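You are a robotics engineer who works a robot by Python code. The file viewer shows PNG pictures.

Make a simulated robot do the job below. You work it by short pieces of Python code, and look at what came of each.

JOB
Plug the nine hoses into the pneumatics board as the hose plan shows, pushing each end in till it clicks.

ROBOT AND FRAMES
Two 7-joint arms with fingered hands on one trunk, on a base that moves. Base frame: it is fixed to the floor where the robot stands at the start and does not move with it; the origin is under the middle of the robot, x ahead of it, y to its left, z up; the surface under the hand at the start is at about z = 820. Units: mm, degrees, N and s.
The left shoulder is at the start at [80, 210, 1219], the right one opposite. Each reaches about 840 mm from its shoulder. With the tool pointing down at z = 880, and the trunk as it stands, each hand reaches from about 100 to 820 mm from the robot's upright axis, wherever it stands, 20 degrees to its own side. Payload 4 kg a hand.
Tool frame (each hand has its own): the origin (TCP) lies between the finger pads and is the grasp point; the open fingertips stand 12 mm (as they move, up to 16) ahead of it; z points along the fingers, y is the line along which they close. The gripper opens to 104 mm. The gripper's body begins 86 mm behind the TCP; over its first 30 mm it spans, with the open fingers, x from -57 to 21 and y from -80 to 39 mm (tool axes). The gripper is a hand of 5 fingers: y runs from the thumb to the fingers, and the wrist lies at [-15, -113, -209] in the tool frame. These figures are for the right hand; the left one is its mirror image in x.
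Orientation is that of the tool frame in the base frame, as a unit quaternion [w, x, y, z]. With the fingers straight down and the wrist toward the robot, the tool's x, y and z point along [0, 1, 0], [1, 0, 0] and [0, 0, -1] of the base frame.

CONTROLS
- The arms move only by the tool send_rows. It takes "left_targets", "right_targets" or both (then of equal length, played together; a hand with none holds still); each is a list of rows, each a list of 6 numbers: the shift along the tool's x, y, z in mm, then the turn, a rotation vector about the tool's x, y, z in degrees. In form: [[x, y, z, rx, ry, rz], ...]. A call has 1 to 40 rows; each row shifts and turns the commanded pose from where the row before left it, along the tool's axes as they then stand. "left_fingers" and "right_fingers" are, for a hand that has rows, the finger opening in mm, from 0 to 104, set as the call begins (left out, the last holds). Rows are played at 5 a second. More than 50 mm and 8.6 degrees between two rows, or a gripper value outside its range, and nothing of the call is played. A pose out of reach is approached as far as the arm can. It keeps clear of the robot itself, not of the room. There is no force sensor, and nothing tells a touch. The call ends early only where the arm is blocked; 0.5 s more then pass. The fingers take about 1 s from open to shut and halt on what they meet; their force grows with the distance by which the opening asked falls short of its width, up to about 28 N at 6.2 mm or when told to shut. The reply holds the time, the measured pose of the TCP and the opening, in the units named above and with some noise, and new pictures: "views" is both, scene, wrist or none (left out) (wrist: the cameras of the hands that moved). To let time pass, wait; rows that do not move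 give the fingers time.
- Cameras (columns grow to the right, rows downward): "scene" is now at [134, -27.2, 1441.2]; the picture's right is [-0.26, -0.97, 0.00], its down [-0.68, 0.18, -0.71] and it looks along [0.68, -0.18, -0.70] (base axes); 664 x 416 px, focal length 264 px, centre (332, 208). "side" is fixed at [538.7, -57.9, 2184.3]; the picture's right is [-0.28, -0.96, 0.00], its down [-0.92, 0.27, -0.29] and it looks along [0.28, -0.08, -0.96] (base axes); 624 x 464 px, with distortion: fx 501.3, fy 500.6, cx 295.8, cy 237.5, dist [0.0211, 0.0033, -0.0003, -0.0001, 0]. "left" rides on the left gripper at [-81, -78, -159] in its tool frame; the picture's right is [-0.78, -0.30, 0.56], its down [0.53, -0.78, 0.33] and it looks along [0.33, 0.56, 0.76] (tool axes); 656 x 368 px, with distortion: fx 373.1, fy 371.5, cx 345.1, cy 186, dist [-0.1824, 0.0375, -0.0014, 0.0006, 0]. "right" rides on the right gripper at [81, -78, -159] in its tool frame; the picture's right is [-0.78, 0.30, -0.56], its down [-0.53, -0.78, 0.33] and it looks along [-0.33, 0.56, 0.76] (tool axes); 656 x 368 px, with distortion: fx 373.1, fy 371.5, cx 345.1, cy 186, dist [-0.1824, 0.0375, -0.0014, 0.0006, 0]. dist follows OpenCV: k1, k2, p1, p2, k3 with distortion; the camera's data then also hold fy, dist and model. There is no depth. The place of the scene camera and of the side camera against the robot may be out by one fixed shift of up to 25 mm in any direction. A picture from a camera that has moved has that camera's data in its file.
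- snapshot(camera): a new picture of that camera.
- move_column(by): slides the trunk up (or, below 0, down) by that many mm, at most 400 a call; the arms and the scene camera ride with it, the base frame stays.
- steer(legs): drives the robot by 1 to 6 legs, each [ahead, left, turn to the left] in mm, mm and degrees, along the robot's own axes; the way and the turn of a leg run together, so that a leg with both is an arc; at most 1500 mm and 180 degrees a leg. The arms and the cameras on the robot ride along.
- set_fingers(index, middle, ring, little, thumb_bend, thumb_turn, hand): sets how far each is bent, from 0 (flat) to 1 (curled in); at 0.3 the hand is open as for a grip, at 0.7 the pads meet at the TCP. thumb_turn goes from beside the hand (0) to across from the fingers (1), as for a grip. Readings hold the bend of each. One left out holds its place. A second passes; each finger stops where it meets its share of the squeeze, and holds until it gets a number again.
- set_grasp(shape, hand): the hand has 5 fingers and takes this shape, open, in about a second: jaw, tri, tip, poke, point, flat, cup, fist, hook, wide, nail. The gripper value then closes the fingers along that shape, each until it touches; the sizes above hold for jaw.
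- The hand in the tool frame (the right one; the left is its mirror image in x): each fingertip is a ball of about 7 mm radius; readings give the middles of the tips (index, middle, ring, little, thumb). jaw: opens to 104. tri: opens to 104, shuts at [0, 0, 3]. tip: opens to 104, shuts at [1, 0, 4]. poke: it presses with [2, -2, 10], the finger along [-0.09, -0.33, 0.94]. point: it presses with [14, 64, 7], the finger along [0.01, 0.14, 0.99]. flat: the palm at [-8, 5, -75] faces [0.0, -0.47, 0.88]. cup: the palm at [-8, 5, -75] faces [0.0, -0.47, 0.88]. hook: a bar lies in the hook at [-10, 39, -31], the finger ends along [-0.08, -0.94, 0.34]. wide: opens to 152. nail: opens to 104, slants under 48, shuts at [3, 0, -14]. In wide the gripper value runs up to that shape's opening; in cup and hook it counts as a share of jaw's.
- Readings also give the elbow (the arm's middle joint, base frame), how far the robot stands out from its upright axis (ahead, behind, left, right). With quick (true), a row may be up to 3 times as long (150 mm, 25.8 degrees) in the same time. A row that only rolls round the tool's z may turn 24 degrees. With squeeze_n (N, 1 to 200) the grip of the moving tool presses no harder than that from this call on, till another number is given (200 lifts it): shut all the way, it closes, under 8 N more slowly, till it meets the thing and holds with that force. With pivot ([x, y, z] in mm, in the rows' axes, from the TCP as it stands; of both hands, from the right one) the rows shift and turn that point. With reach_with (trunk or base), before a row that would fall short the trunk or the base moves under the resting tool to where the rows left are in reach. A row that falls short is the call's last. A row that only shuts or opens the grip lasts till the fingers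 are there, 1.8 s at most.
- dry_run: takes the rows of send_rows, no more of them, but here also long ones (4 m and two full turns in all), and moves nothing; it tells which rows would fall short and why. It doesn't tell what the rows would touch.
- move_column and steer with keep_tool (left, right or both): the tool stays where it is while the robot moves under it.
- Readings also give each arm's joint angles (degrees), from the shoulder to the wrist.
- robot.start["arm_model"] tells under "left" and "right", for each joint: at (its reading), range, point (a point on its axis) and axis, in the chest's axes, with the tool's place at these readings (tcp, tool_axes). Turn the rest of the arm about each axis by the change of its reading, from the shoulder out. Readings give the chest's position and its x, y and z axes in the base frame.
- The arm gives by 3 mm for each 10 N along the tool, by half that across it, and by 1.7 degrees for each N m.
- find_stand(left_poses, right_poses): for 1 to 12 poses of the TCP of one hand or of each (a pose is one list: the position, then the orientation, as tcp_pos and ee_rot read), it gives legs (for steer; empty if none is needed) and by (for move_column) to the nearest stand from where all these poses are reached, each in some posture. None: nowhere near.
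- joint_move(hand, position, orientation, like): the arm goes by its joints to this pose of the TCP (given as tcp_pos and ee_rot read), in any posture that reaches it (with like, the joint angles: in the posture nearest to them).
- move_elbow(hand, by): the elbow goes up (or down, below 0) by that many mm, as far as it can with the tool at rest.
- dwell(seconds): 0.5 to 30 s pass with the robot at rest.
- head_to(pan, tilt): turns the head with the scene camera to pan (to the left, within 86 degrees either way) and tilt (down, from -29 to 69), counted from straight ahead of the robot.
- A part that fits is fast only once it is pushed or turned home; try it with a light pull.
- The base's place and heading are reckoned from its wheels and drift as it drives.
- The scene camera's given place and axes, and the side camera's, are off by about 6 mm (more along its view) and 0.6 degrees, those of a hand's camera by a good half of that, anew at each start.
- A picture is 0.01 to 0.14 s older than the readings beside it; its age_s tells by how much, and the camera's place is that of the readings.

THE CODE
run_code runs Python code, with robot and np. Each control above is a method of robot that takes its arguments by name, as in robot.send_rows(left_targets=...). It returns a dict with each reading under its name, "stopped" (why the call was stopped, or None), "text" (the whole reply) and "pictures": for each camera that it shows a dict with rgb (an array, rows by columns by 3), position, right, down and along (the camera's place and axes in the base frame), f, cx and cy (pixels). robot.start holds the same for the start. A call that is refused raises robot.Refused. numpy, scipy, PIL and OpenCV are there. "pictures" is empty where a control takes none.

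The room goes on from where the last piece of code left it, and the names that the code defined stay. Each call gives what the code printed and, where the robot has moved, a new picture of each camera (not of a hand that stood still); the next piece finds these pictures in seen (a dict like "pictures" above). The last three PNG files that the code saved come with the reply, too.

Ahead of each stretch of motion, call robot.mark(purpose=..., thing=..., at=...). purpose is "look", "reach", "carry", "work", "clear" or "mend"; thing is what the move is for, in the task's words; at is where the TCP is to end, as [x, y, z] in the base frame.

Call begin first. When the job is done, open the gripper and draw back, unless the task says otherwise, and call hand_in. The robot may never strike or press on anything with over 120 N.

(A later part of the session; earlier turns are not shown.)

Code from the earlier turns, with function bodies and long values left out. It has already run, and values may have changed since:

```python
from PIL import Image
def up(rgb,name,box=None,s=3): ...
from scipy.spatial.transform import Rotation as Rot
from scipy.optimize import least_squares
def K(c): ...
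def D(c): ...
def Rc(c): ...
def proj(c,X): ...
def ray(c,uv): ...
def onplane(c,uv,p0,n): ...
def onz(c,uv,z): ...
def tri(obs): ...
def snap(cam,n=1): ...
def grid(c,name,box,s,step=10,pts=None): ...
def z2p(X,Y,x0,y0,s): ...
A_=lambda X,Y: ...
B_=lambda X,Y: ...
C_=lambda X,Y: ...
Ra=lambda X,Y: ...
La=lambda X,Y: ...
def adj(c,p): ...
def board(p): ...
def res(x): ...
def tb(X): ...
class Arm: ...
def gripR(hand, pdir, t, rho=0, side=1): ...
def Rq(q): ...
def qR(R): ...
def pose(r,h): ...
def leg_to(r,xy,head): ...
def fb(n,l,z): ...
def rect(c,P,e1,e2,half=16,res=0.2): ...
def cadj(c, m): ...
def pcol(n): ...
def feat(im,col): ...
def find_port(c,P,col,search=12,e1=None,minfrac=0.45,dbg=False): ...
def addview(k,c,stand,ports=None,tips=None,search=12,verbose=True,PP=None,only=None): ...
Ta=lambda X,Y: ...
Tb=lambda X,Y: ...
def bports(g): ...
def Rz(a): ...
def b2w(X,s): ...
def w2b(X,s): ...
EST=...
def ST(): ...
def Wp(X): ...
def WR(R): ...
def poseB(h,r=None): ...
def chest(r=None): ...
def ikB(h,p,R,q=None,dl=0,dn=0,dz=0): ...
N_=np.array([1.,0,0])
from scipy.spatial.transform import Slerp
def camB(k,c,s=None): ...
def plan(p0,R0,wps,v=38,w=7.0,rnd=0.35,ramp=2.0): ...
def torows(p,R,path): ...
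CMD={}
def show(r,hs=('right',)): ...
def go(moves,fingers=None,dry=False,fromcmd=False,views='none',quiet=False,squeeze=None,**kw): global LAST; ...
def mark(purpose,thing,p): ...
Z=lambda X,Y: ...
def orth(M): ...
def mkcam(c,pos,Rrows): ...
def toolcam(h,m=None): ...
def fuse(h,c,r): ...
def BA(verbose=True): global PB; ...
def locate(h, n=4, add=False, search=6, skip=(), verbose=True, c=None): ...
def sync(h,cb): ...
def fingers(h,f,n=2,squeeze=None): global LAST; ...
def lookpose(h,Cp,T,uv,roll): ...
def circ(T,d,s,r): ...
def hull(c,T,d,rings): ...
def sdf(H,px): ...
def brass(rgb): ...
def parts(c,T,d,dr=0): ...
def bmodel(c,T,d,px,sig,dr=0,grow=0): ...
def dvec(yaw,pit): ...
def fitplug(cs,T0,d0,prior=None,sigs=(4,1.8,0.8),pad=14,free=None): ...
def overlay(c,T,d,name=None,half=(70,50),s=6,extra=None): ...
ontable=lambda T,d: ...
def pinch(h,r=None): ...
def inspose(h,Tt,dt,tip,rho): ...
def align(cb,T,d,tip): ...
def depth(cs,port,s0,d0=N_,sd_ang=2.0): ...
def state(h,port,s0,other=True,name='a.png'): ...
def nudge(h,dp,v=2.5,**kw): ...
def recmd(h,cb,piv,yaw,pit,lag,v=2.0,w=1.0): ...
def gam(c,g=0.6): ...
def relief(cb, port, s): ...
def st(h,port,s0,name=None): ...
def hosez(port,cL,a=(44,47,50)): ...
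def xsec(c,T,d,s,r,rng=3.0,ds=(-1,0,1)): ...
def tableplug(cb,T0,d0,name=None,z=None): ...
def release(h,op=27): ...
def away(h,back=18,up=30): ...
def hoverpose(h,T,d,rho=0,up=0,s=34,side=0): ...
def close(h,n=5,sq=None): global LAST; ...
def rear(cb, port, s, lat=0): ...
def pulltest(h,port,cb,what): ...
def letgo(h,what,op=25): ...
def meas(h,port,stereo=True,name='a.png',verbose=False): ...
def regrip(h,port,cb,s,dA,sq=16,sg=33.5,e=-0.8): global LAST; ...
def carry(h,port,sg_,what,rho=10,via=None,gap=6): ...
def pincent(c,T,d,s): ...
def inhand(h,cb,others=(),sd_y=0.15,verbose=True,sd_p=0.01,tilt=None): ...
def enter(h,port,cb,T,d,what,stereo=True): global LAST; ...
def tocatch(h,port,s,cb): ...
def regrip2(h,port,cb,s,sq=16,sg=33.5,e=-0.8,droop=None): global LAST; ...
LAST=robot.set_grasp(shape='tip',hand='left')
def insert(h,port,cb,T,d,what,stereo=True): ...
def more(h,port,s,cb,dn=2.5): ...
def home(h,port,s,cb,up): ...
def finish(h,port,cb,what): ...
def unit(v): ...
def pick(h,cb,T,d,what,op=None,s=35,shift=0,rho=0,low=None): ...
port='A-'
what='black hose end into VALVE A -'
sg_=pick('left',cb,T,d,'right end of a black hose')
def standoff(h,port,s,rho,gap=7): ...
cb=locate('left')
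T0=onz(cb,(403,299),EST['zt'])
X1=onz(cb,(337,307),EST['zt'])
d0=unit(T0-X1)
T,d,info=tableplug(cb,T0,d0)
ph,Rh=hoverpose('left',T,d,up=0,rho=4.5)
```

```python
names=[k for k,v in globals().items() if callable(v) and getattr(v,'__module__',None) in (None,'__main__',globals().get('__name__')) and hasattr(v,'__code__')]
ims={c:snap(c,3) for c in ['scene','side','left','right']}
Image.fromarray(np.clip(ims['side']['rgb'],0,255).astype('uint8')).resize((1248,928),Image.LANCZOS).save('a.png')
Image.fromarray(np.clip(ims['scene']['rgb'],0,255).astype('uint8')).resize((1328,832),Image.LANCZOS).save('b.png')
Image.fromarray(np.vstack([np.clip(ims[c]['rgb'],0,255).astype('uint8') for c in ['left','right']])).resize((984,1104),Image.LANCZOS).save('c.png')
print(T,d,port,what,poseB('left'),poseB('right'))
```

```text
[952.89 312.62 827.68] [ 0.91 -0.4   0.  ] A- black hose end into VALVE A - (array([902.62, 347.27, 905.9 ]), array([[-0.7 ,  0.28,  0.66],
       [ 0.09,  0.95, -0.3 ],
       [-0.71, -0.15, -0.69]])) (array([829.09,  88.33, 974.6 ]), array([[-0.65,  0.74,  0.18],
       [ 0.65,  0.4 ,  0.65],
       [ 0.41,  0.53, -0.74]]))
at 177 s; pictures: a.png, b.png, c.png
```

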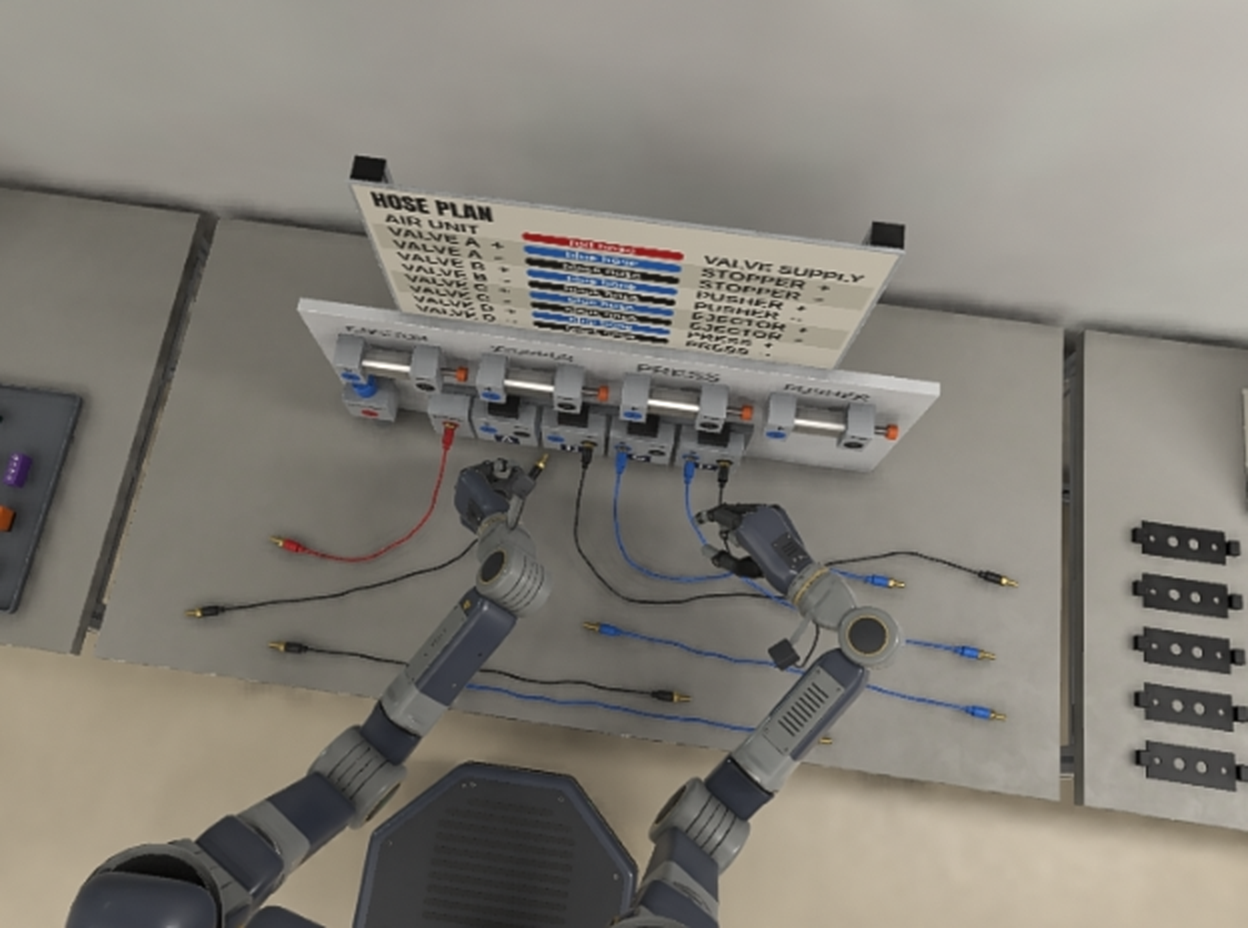

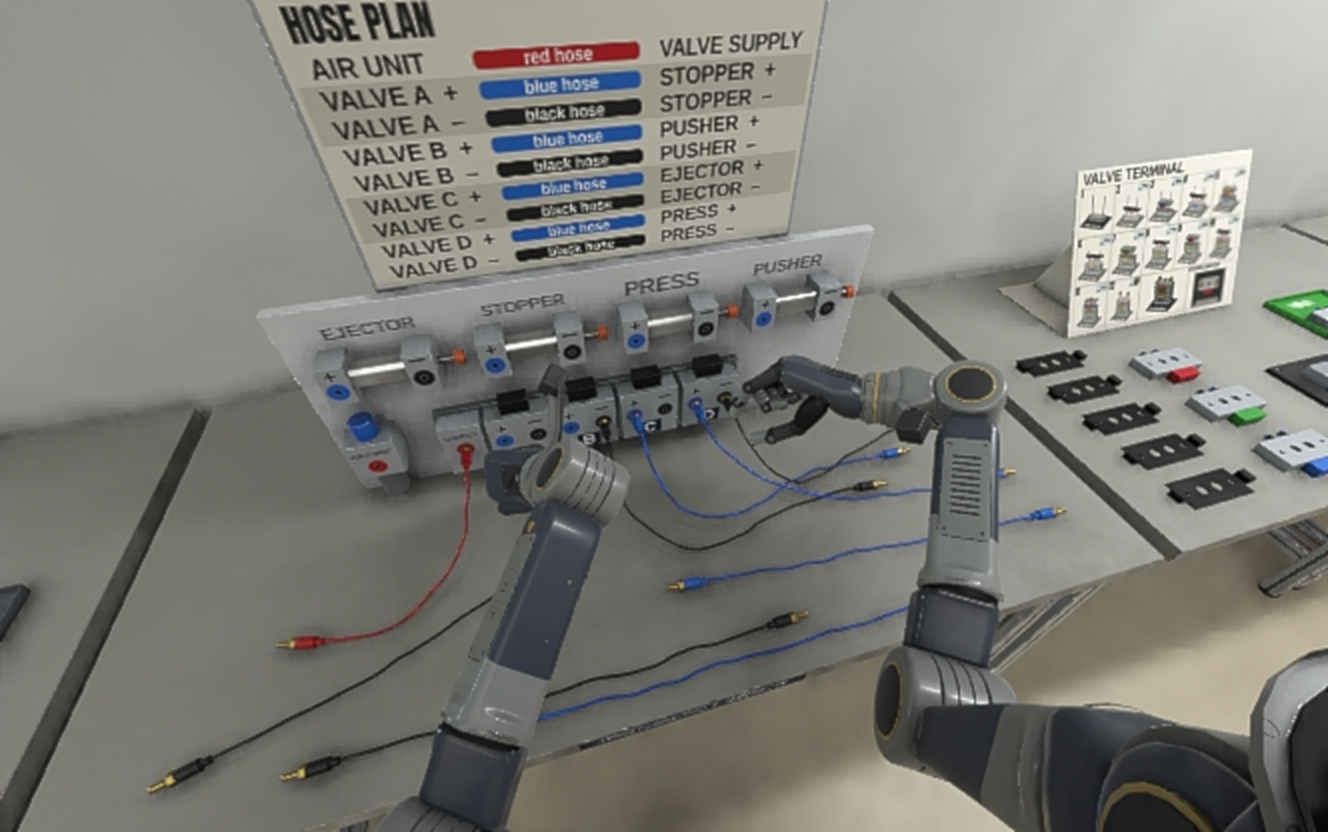

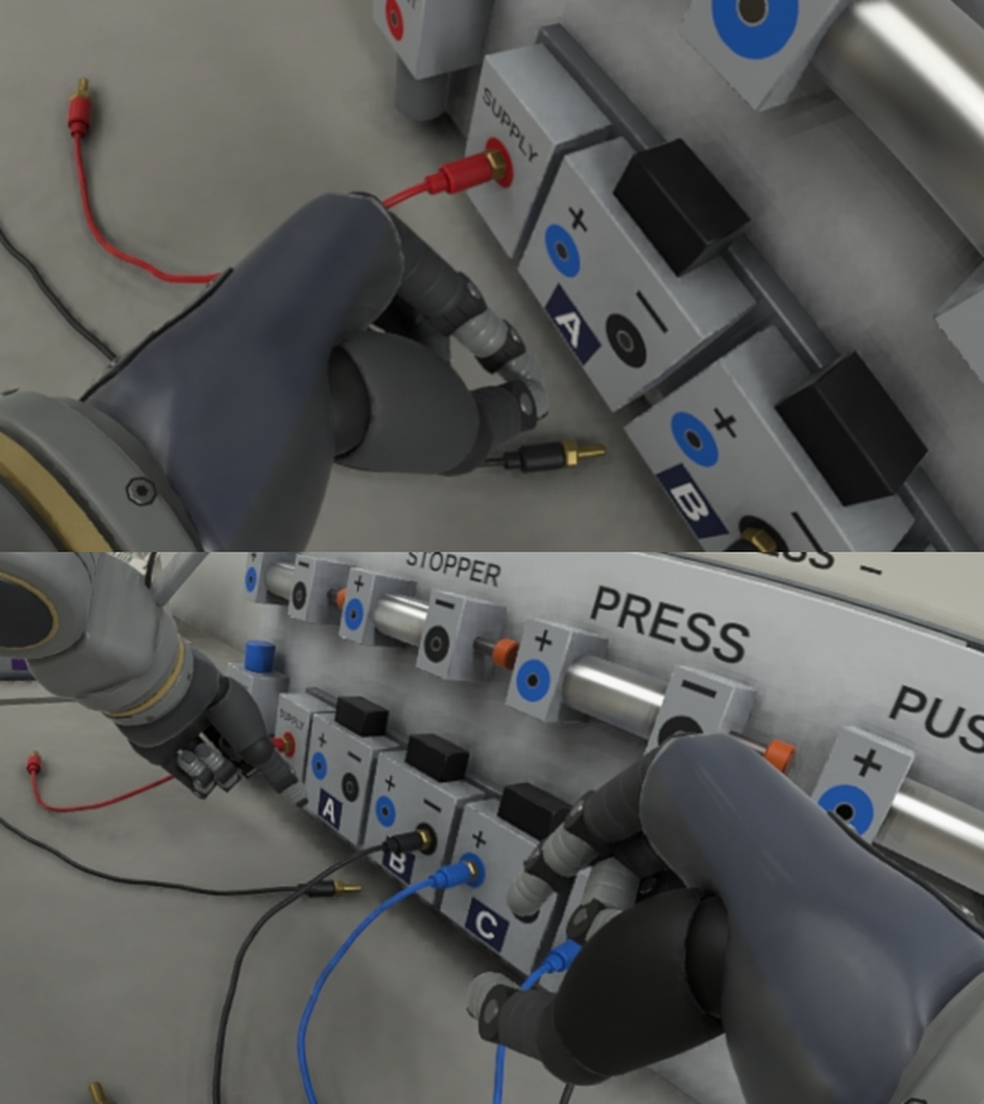

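```python
def guard(h):
    g=pinch(h)[2]
    if g<21.5: raise RuntimeError('pinch gap %.1f: plug lost?'%g)
_inhand=inhand
def inhand(h,cb,*a,**k):
    global LAST
    guard(h); return _inhand(h,cb,*a,**k)
def fresh():
    global LAST
    r=robot.snapshot(camera='scene')
    if 'left_fingertips' in r: LAST=r
    return r
def pick(h,cb,T,d,what,op=None,s=35,shift=0,rho=4.5,low=-1.8,sq=6,purpose='reach'):
    Pg,Rg=hoverpose(h,T,d,up=low,s=s,side=shift,rho=rho)
    sync(h,cb); mark(purpose,what,Pg)
    go({h:[(Pg+[0,0,18],Rg),(Pg,Rg)]},fromcmd=True,v=16,quiet=True,fingers={h:op} if op else None)
    cb0=locate(h,verbose=False,n=2); T0,d0,info=tableplug(cb0,T,d); off=cb0['p']+cb0['R']@pinch(h)[0]-(T0-s*d0); print('pinch-axis',off,info)
    f=np.array(LAST[h+'_fingertips']); print('  tips z',(cb0['p']+f[[0,4]]@cb0['R'].T)[:,2],'lag',cb0['p']-Pg)
    overlay(cb0,T0,d0,'b.png')
    if off[2]>4.2 or np.linalg.norm(off[:2])>5: raise RuntimeError('not down on the plug')
    close(h,6,sq); fresh()
    cb=locate(h,verbose=False,n=3); T1,d1_,Tt,dt=inhand(h,cb,tilt=40); overlay(cb,T1,d1_,'a.png')
    if not 22<pinch(h)[2]<27: raise RuntimeError('odd grip')
    return (T1-cb['p']-cb['R']@pinch(h)[0])@d1_
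h='left'; r=fresh(); print([k for k in r if 'left' in k])
cb=locate(h); T,d,info=tableplug(cb,T,d); print(T,d,info)
sg_=pick(h,cb,T,d,what,op=25,purpose='mend'); print(sg_)
```

```text
[]
Traceback (most recent call last):
  File "code84", line 26, in <module>
    cb=locate(h); T,d,info=tableplug(cb,T,d); print(T,d,info)
  File "code16", line 71, in locate
    f=find_port(cb,PB[nm],pcol(nm),search,e1=-L_)
                   ~~^^^^
KeyError: 'up'
at 177 s; pictures: none, as the robot has not moved
```

```python
names=list(PB)
def fresh(): pass
h='left'
cb=locate(h); T,d,info=tableplug(cb,T,d); print(T,d,info)
sg_=pick(h,cb,T,d,what,op=25,purpose='mend'); print(sg_)
```

```text
left ports ['A+', 'A-', 'B+', 'SUP', 'AIR'] corr [ 0.71 -1.12  0.26  0.14  0.05  0.02] rms 0.48
[952.9  312.61 827.68] [ 0.91 -0.4   0.  ] {'rms': 0.06, 'nuis': array([-0.34,  0.27])}
pinch-axis [0.8  0.26 3.03] {'rms': 0.059, 'nuis': array([-0.21,  0.26])}
  tips z [828.85 832.59] lag [0.6  0.22 4.43]
closed w 10.0 [-1.1, 12.7, 3.7] [0.9, -10.8, 2.8] gap 23.6 t 181.1
  inhand tip [-24.86  -0.36  28.18] tilt 40.0 yaw -3.0 s 35.0 e 3.17 y 0.52 w 23.6 [-0.1, 0.0] {'rms': 0.061, 'nuis': array([-0.19,  0.28])}
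35.01279473844118
at 181 s; pictures: scene, left, side, b.png, a.png
```

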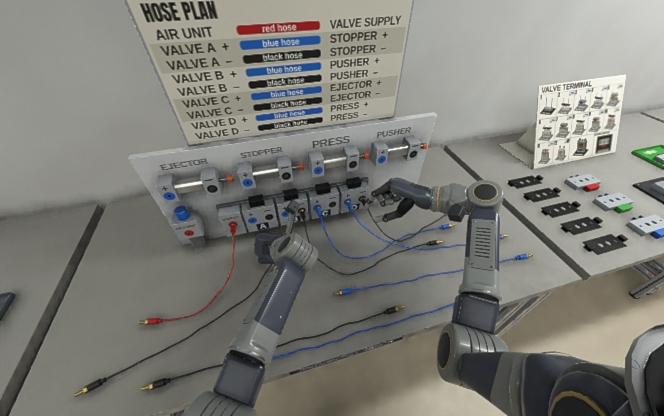

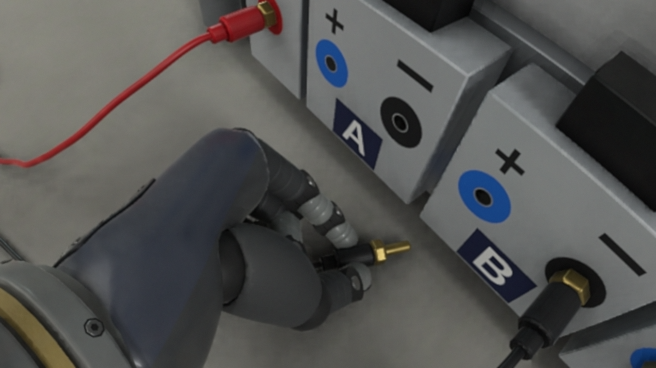

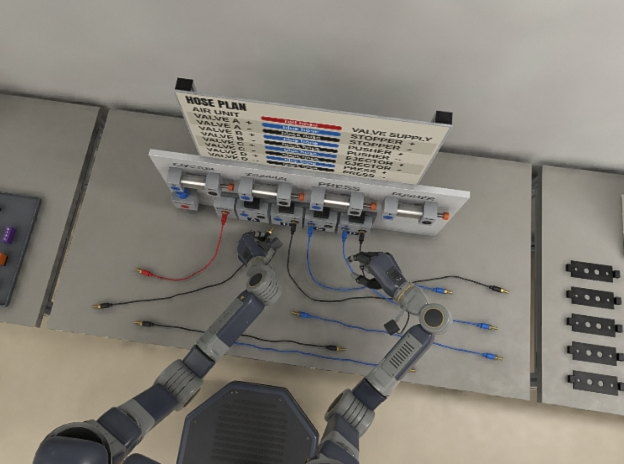

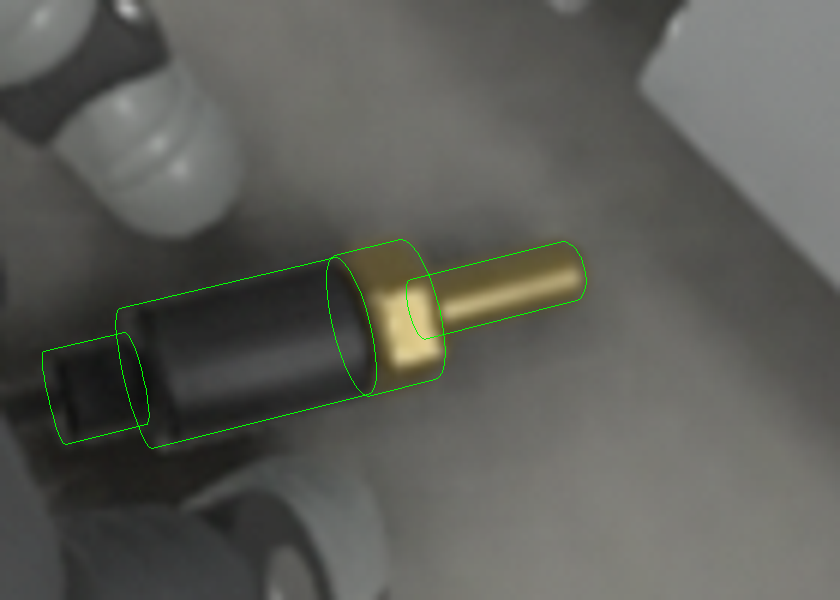

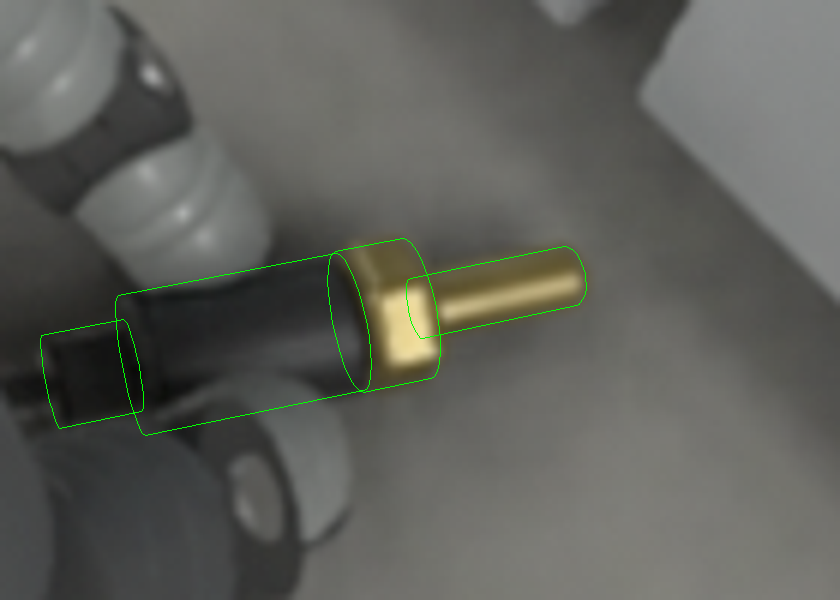

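```python
ps,Rs=standoff(h,port,sg_,10,6); p,R=CMD[h]; mark('carry',what,ps)
Rm=Slerp([0,1],Rot.from_matrix([R,Rs]))(0.3).as_matrix()
go({h:[(p+[-3,1,13],R),(p+[-26,10,36],Rm),(ps+[-14,0,-3],Rs),(ps,Rs)]},fromcmd=True,v=16,w=5,ramp=3,quiet=True)
print(pinch(h)[2]); cb,T,d=meas(h,port,stereo=True)
```

```text
25.224194734421157
mono   [-7.25  0.07 -0.6 ] [-2.8 -0.2] ['S+', 'A+', 'A-', 'B+', 'SUP']
  inhand tip [-24.45  -0.51  28.32] tilt 39.7 yaw -2.7 s 35.1 e 3.59 y 0.6 w 25.2 [0.1, -0.1, -0.0, 0.0, 0.0, -0.1, 0.0] {'rms': 0.065, 'nuis': array([-0.26,  0.12])}
stereo [-7.21  0.19 -1.1 ] [-2.6 -0.9]
at 184 s; pictures: scene, left, side, a.png
```

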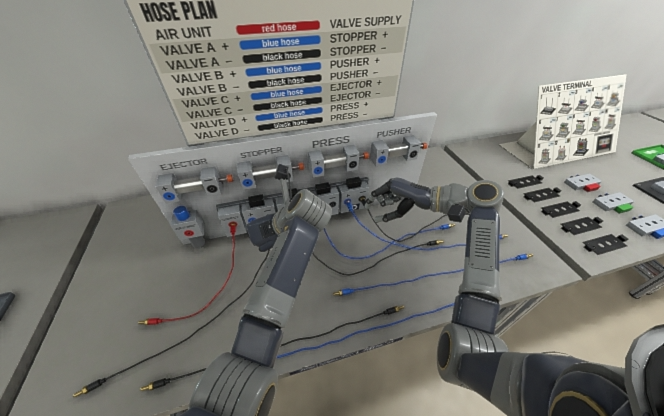

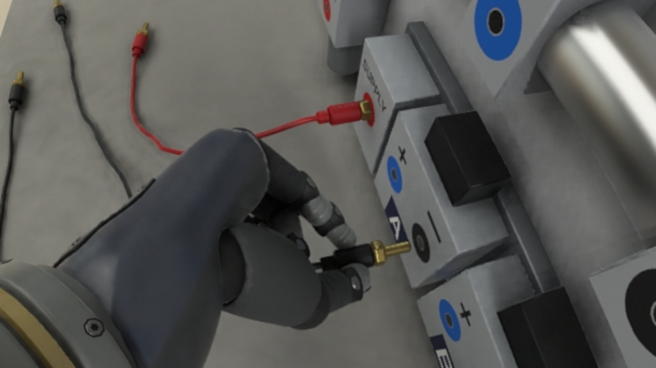

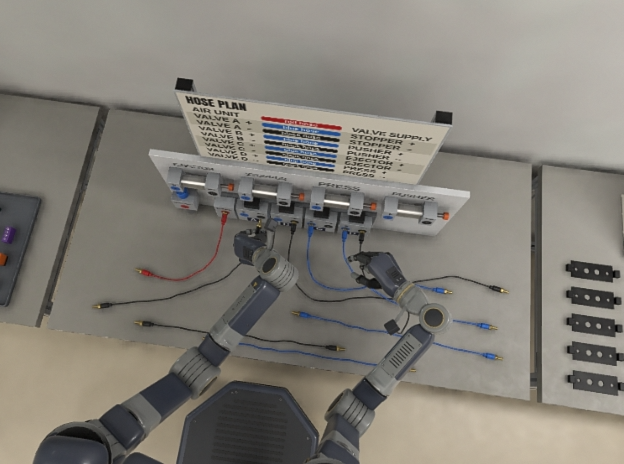

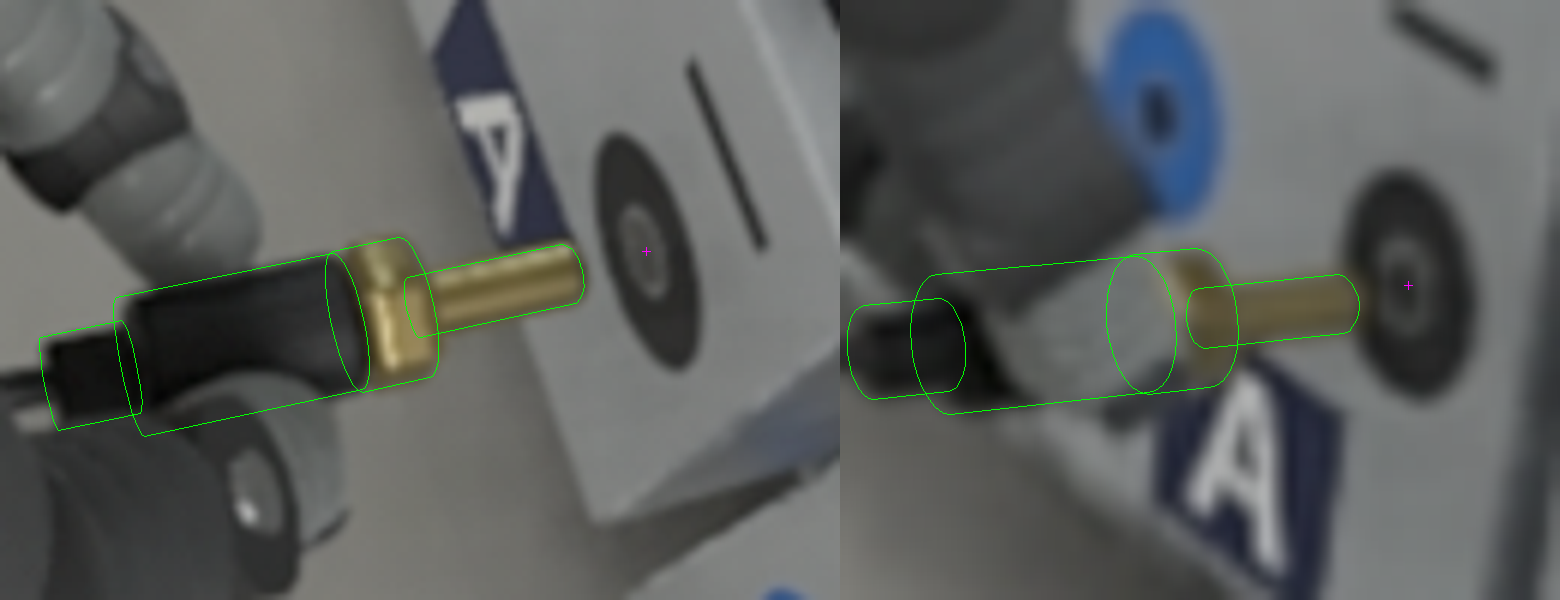

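```python
s,cb,rr=insert(h,port,cb,T,d,what)
```

```text
mono   [-2.91 -0.61 -0.13] [-0.5  0.8] ['S+', 'A+', 'A-', 'B+', 'SUP']
  inhand tip [-24.5   -0.81  28.39] tilt 39.2 yaw -3.3 s 35.2 e 3.91 y 0.69 w 25.2 [0.1, -0.0, -0.0, 0.0, 0.1, -0.4, -0.0] {'rms': 0.063, 'nuis': array([-0.19,  0.05])}
stereo [-2.76 -0.45 -0.82] [-0.5  0.5]
depth 2.93 relief l (-0.5, 7.6) lag [-1.18 -0.6  -0.22] rot [-0.03  0.06  0.04] pinch [-32.14   0.12   2.79] idx [0.6, 13.4, 4.3] th [1.5, -11.2, 2.2] t 186.8
  grip s before 35.7 now 35.1
depth 4.20 relief l (-0.0, 3.2) lag [-1.   -0.06  0.68] rot [ 0.08 -0.44  0.03] pinch [-23.41   0.04   5.43] idx [-0.9, 9.7, 3.0] th [0.3, -9.3, 2.2] t 188.3
Traceback (most recent call last):
  File "code88", line 1, in <module>
    s,cb,rr=insert(h,port,cb,T,d,what)
            ~~~~~~^^^^^^^^^^^^^^^^^^^^
  File "code74", line 6, in insert
    if s<7.5: raise RuntimeError('stuck before the catch')
              ^^^^^^^^^^^^^^^^^^^^^^^^^^^^^^^^^^^^^^^^^^^^
RuntimeError: stuck before the catch
at 188 s; pictures: scene, left, side, a.png
```

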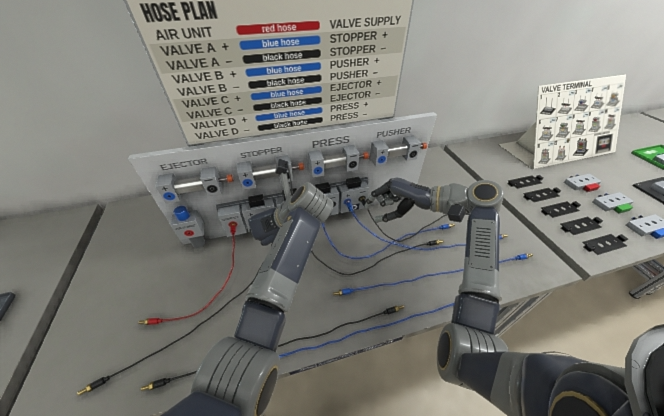

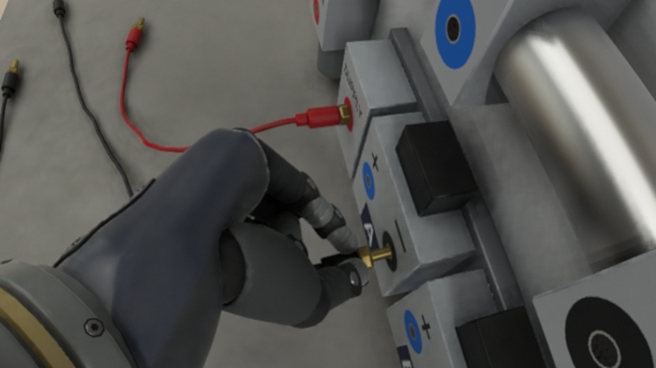

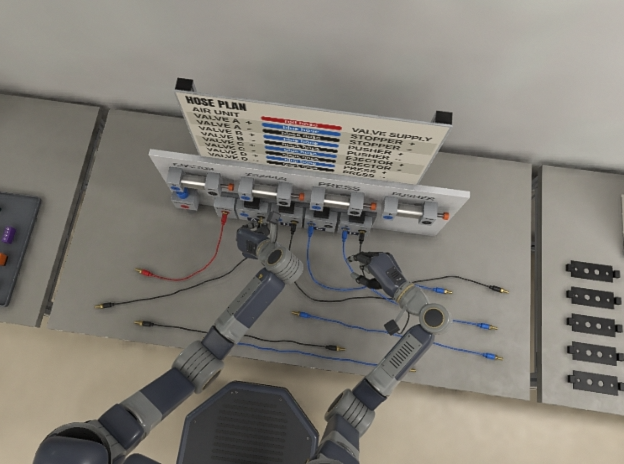

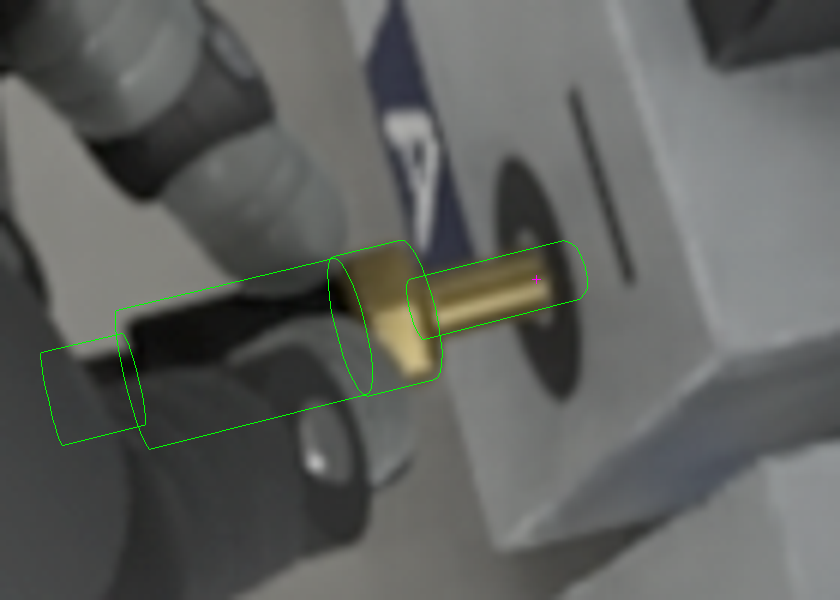

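```python
co=locate('right',n=8); cb=locate('left',n=6)
s,dA,ang=depth([cb,co],port,4.0,sd_ang=8); print(s,dA,ang)
Image.fromarray(np.hstack([overlay(cb,PB[port]+s*dA,dA,extra=[PB[port]]),overlay(co,PB[port]+s*dA,dA,half=(35,25),s=12,extra=[PB[port]])])).save('a.png')
for a in (6,9,12,14): print(a,pincent(co,PB[port]+s*dA,dA,a))
for a in (46,48,55,58): print(a,xsec(co,PB[port]+s*dA,dA,a,4.3 if a<50 else 1.7,rng=4))
```

```text
right ports ['E-', 'S+', 'S-', 'P+', 'P-', 'U+', 'A-', 'B+', 'B-', 'C+'] corr [-0.05  0.19  0.28  0.04  0.04  0.03] rms 0.29
left ports ['S+', 'S-', 'A+', 'A-', 'B+', 'SUP'] corr [ 0.44 -0.66  0.23  0.14  0.01 -0.09] rms 0.42
3.4654231992315596 [ 0.99  0.09 -0.07] [ 5.1 -4.3]
6 (np.float64(-0.7649692736080397), array([0.03, 0.45, 0.89]), np.float32(0.25067297))
9 (np.float64(-1.0054616947145663), array([0.03, 0.45, 0.89]), np.float32(0.18406862))
12 (np.float64(-1.3037750345989678), array([0.03, 0.45, 0.89]), np.float32(0.03956458))
14 (np.float64(-5.8965414132773635), array([0.03, 0.45, 0.89]), np.float32(0.02479219))
46 (np.float64(3.9999999999999716), array([0.03, 0.45, 0.89]), np.float64(3.2698497145446725))
48 (np.float64(3.9999999999999716), array([0.03, 0.45, 0.89]), np.float64(1.4656451422409018))
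55 (np.float64(-4.0), array([0.03, 0.45, 0.89]), np.float64(1.8355646612885872))
58 (np.float64(-4.0), array([0.03, 0.45, 0.89]), np.float64(1.431632705409108))
at 188 s; pictures: a.png
```

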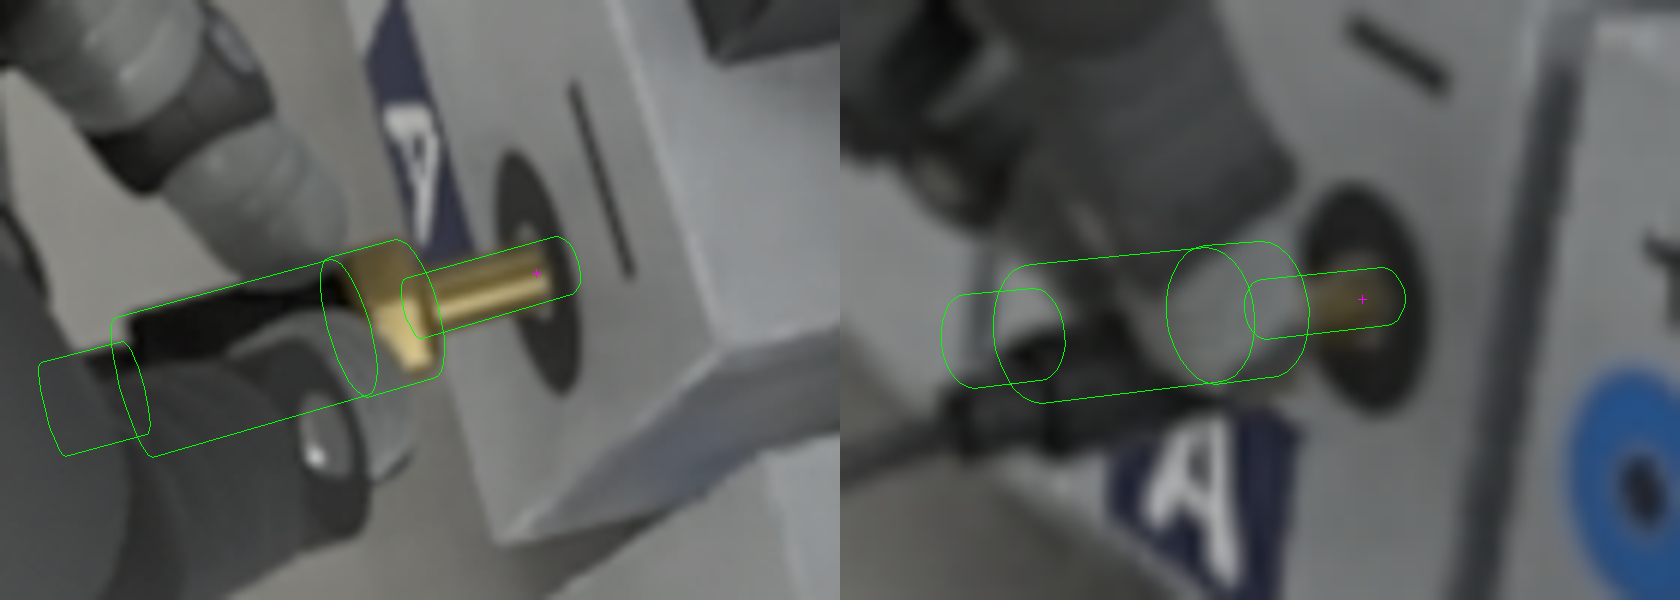

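```python
def hang(port,cb,co,s,pitch0=8):
    # pose of a plug hanging in the mouth: pitch from the far camera, yaw and depth from the near one
    best=[]
    g=co['rgb'].astype(np.float32)
    for pit in np.arange(-2,14.1,0.5):
        dA=dvec(0,pit); T=PB[port]+s*dA; sc=0
        for a,r in ((41,6.5),(46,4.3),(48.5,4.3)):
            o,e,q=xsec(co,T,dA,a,r,rng=0.3); sc+=q
        best.append((sc,pit))
    pit=max(best)[1]; return pit,[(p,round(float(q),1)) for q,p in best if q>0.7*max(best)[0]]
print(hang(port,cb,co,4))
dA=dvec(0,8.5)
Image.fromarray(np.hstack([overlay(cb,PB[port]+4*dA,dA,extra=[PB[port]]),overlay(co,PB[port]+4*dA,dA,half=(35,25),s=12,extra=[PB[port]])])).save('a.png')
```

```text
(np.float64(9.5), [(np.float64(7.5), 10.2), (np.float64(8.0), 12.3), (np.float64(8.5), 13.6), (np.float64(9.0), 14.0), (np.float64(9.5), 14.0), (np.float64(10.0), 13.7), (np.float64(10.5), 12.6), (np.float64(11.0), 10.6)])
at 188 s; pictures: a.png
```

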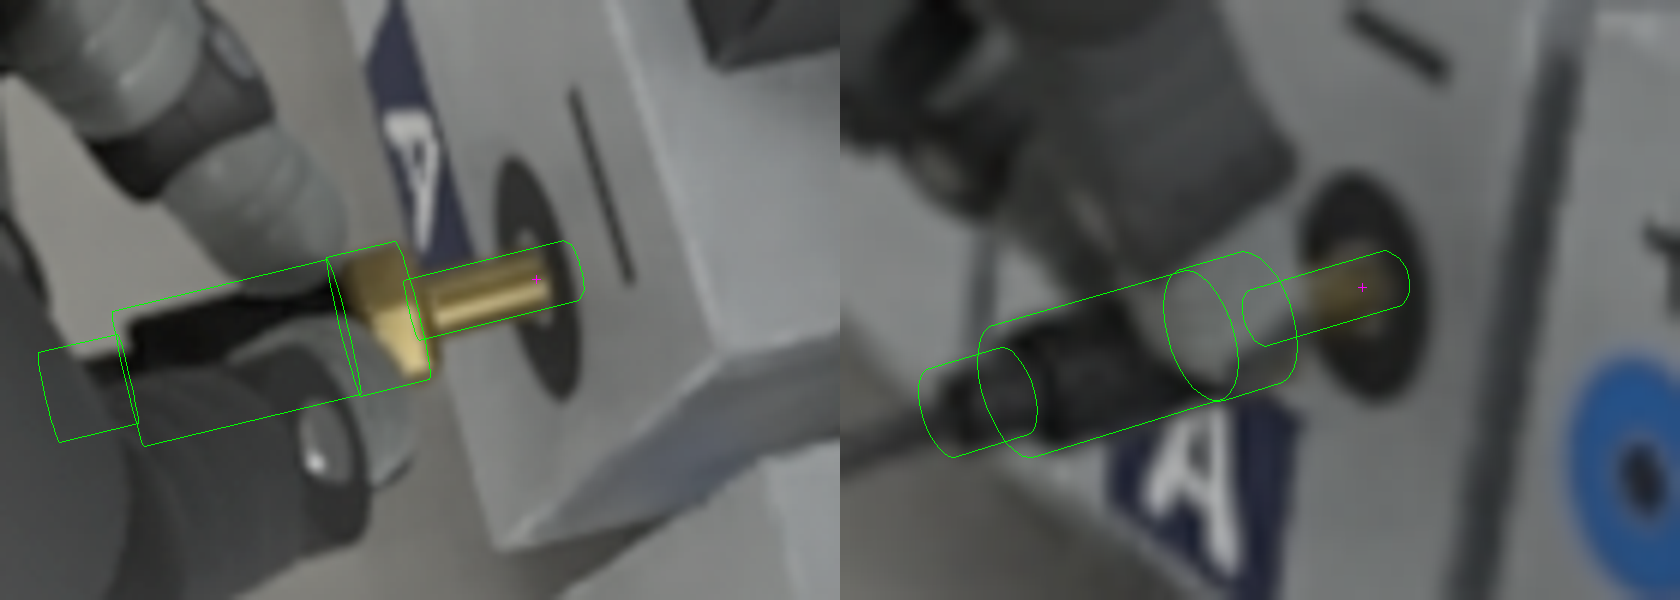

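```python
mark('mend','regrip '+what,cb['p']+[-5,0,-11]); sync(h,cb)
s,cb,up_=regrip2(h,port,cb,4.8,sg=34.0,droop=0.15)
co=locate('right',n=8,verbose=False); print(hang(port,cb,co,s))
pit=hang(port,cb,co,s)[0]; dA=dvec(0,pit)
Image.fromarray(np.hstack([overlay(cb,PB[port]+s*dA,dA,extra=[PB[port]]),overlay(co,PB[port]+s*dA,dA,half=(35,25),s=12,extra=[PB[port]])])).save('a.png')
```

```text
regrip: depth 3.1 relief (-1.25, 8.1) off [-1.78 -0.19  0.56]
depth 3.26 relief l (1.75, 8.4) lag [ 0.01  0.31 -0.78] rot [ 0.01  0.03 -0.01] pinch [-27.72  -0.01  -5.9 ] idx [-0.2, 10.2, 4.0] th [-0.5, -10.7, 2.3] t 192.6
(np.float64(1.5), [(np.float64(-1.0), 3.6), (np.float64(-0.5), 4.0), (np.float64(0.0), 4.5), (np.float64(0.5), 4.7), (np.float64(1.0), 4.9), (np.float64(1.5), 5.1), (np.float64(2.0), 5.0), (np.float64(2.5), 4.5)])
at 193 s; pictures: scene, left, side, a.png
```

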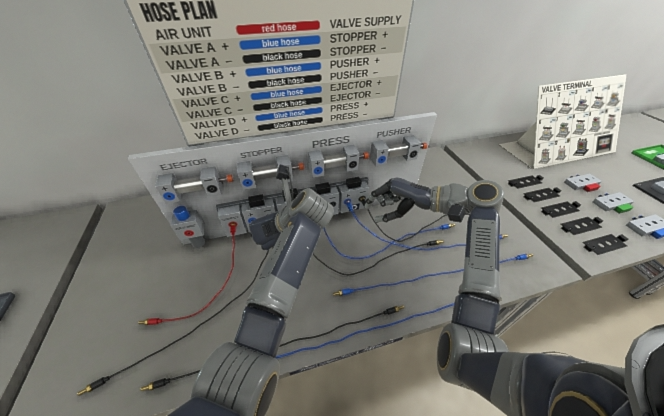

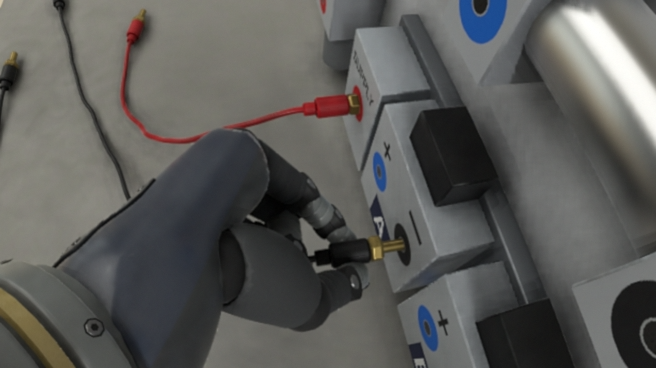

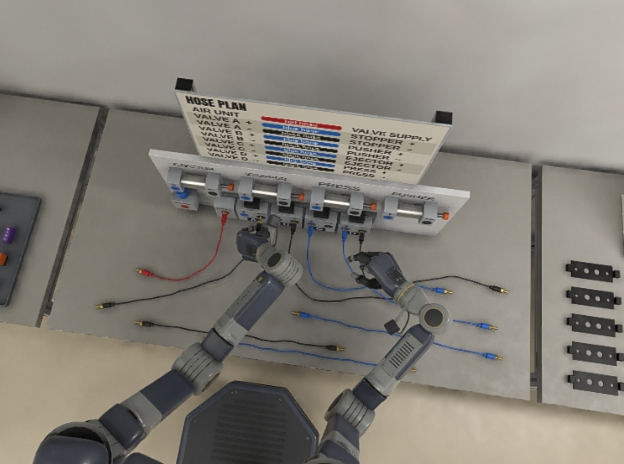

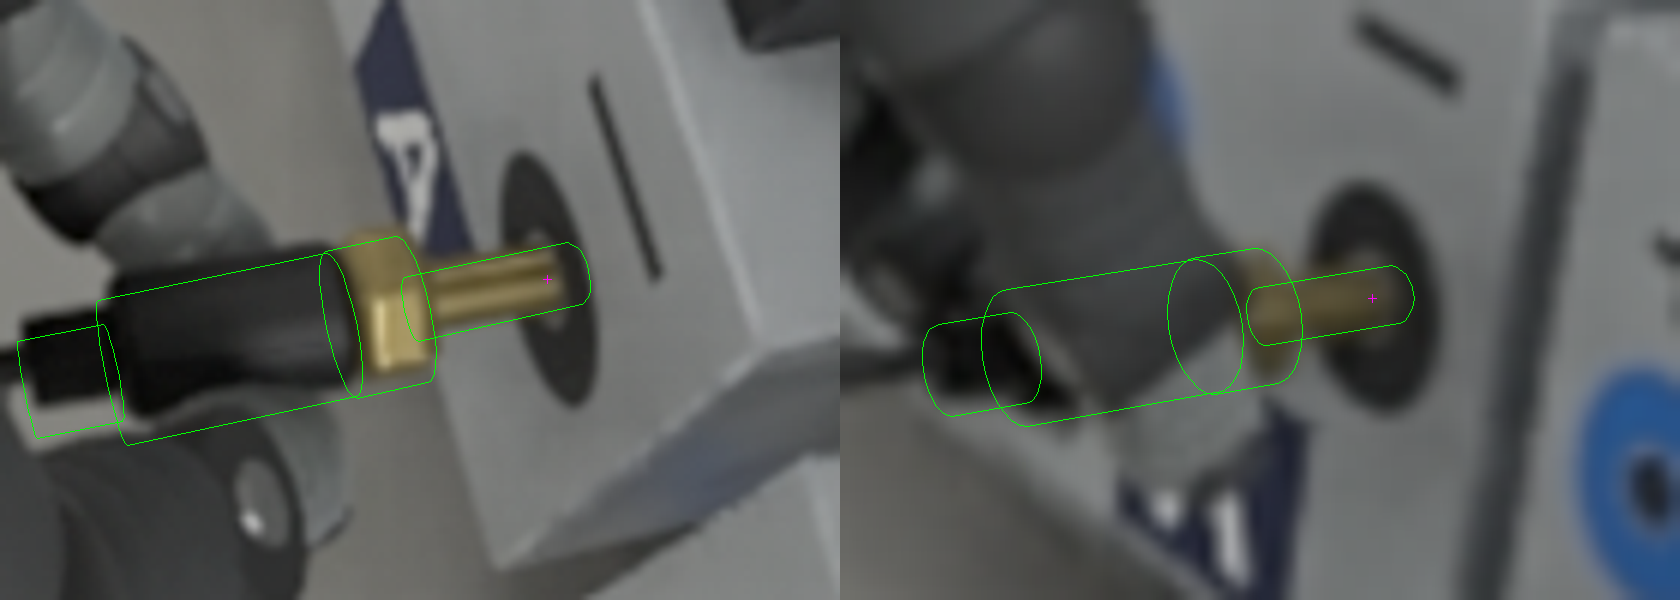

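```python
def skew(port,cb,co,s,y0=0,p0=0,rng=3.0,verbose=True):
    # yaw and pitch of a plug whose pin is in the mouth, from its relief in two cameras
    x=np.array([y0,p0],float)
    for it in range(2):
        dA=dvec(*x); T=PB[port]+s*dA; pts=[]
        for c,items in ((cb,((46,4.3),(48.5,4.3))),(co,((46,4.3),(48.5,4.3),(54,1.7),(56,1.7)))):
            if c is None: continue
            for a,r in items:
                o,e,q=xsec(c,T,dA,a,r,rng=rng if it==0 else 1.5)
                if q>0.4: pts.append((a,T-a*dA+o*e,e,0.15 if c is cb else 0.35,q))
        r=least_squares(lambda x:np.r_[[(PB[port]+(s-a)*dvec(*x)-X)@e/sd for a,X,e,sd,q in pts],(x-[y0,p0])/6],x,loss='soft_l1'); x=r.x
    if verbose: print('skew yaw,pitch',x.round(1),'res',r.fun.round(1),'q',[round(float(p[4]),1) for p in pts])
    return x
x=skew(port,cb,co,s,-2,1.5); dA=dvec(*x)
Image.fromarray(np.hstack([overlay(cb,PB[port]+s*dA,dA,extra=[PB[port]]),overlay(co,PB[port]+s*dA,dA,half=(35,25),s=12,extra=[PB[port]])])).save('a.png')
```

```text
skew yaw,pitch [-2.8  1.7] res [-0.  -0.   3.  -0.1 -0.1 -0.7 -0.1  0. ] q [11.1, 11.0, 2.0, 2.1, 4.2, 5.2]
at 193 s; pictures: a.png
```

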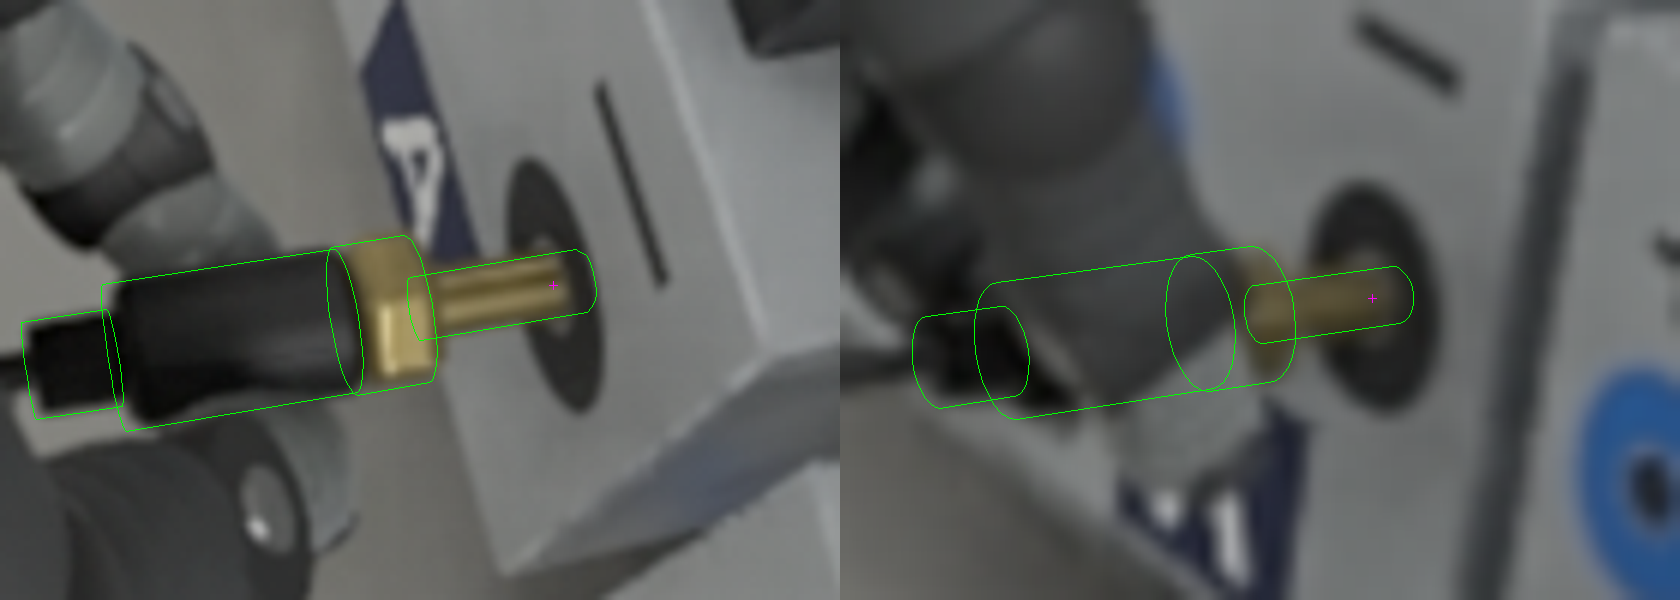

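```python
def square(h,port,cb,dA,dn,v=2.5,extra=(0,0,0)):
    dR=Rot.align_vectors([N_],[dA])[0].as_matrix(); sync(h,cb); p,R=CMD[h]; p2=PB[port]+dR@(p-PB[port])+extra; R2=dR@R
    path=[((p+p2)/2,Slerp([0,1],Rot.from_matrix([R,R2]))(0.5).as_matrix()),(p2+0.3*N_,R2)]; n=int(np.ceil(dn/v))
    path+=[(p2+N_*dn*k/n,R2) for k in range(1,n+1)]
    global LAST
    LAST=robot.send_rows(views='none',**{h+'_targets':torows(p,R,path)}); CMD[h]=path[-1]
mark('work','push '+what,cb['p']+[12,-1.4,0.8])
square(h,port,cb,dA,7.5); s,cb=st(h,port,9.5,'a.png')
co=locate('right',n=6,verbose=False); x=skew(port,cb,co,s)
```

```text
depth 8.74 relief l (1.15, 8.4) lag [-1.68  0.63 -0.6 ] rot [0.2  0.08 0.11] pinch [-22.03  -0.73  -5.67] idx [-0.2, 10.2, 4.0] th [-0.5, -10.7, 2.3] t 194.0
skew yaw,pitch [-1.9  0.8] res [-0.  -0.   2.9 -1.   0.2 -0.4 -0.3  0.1] q [10.6, 10.5, 1.8, 2.2, 5.9, 7.9]
at 194 s; pictures: scene, left, side, a.png
```

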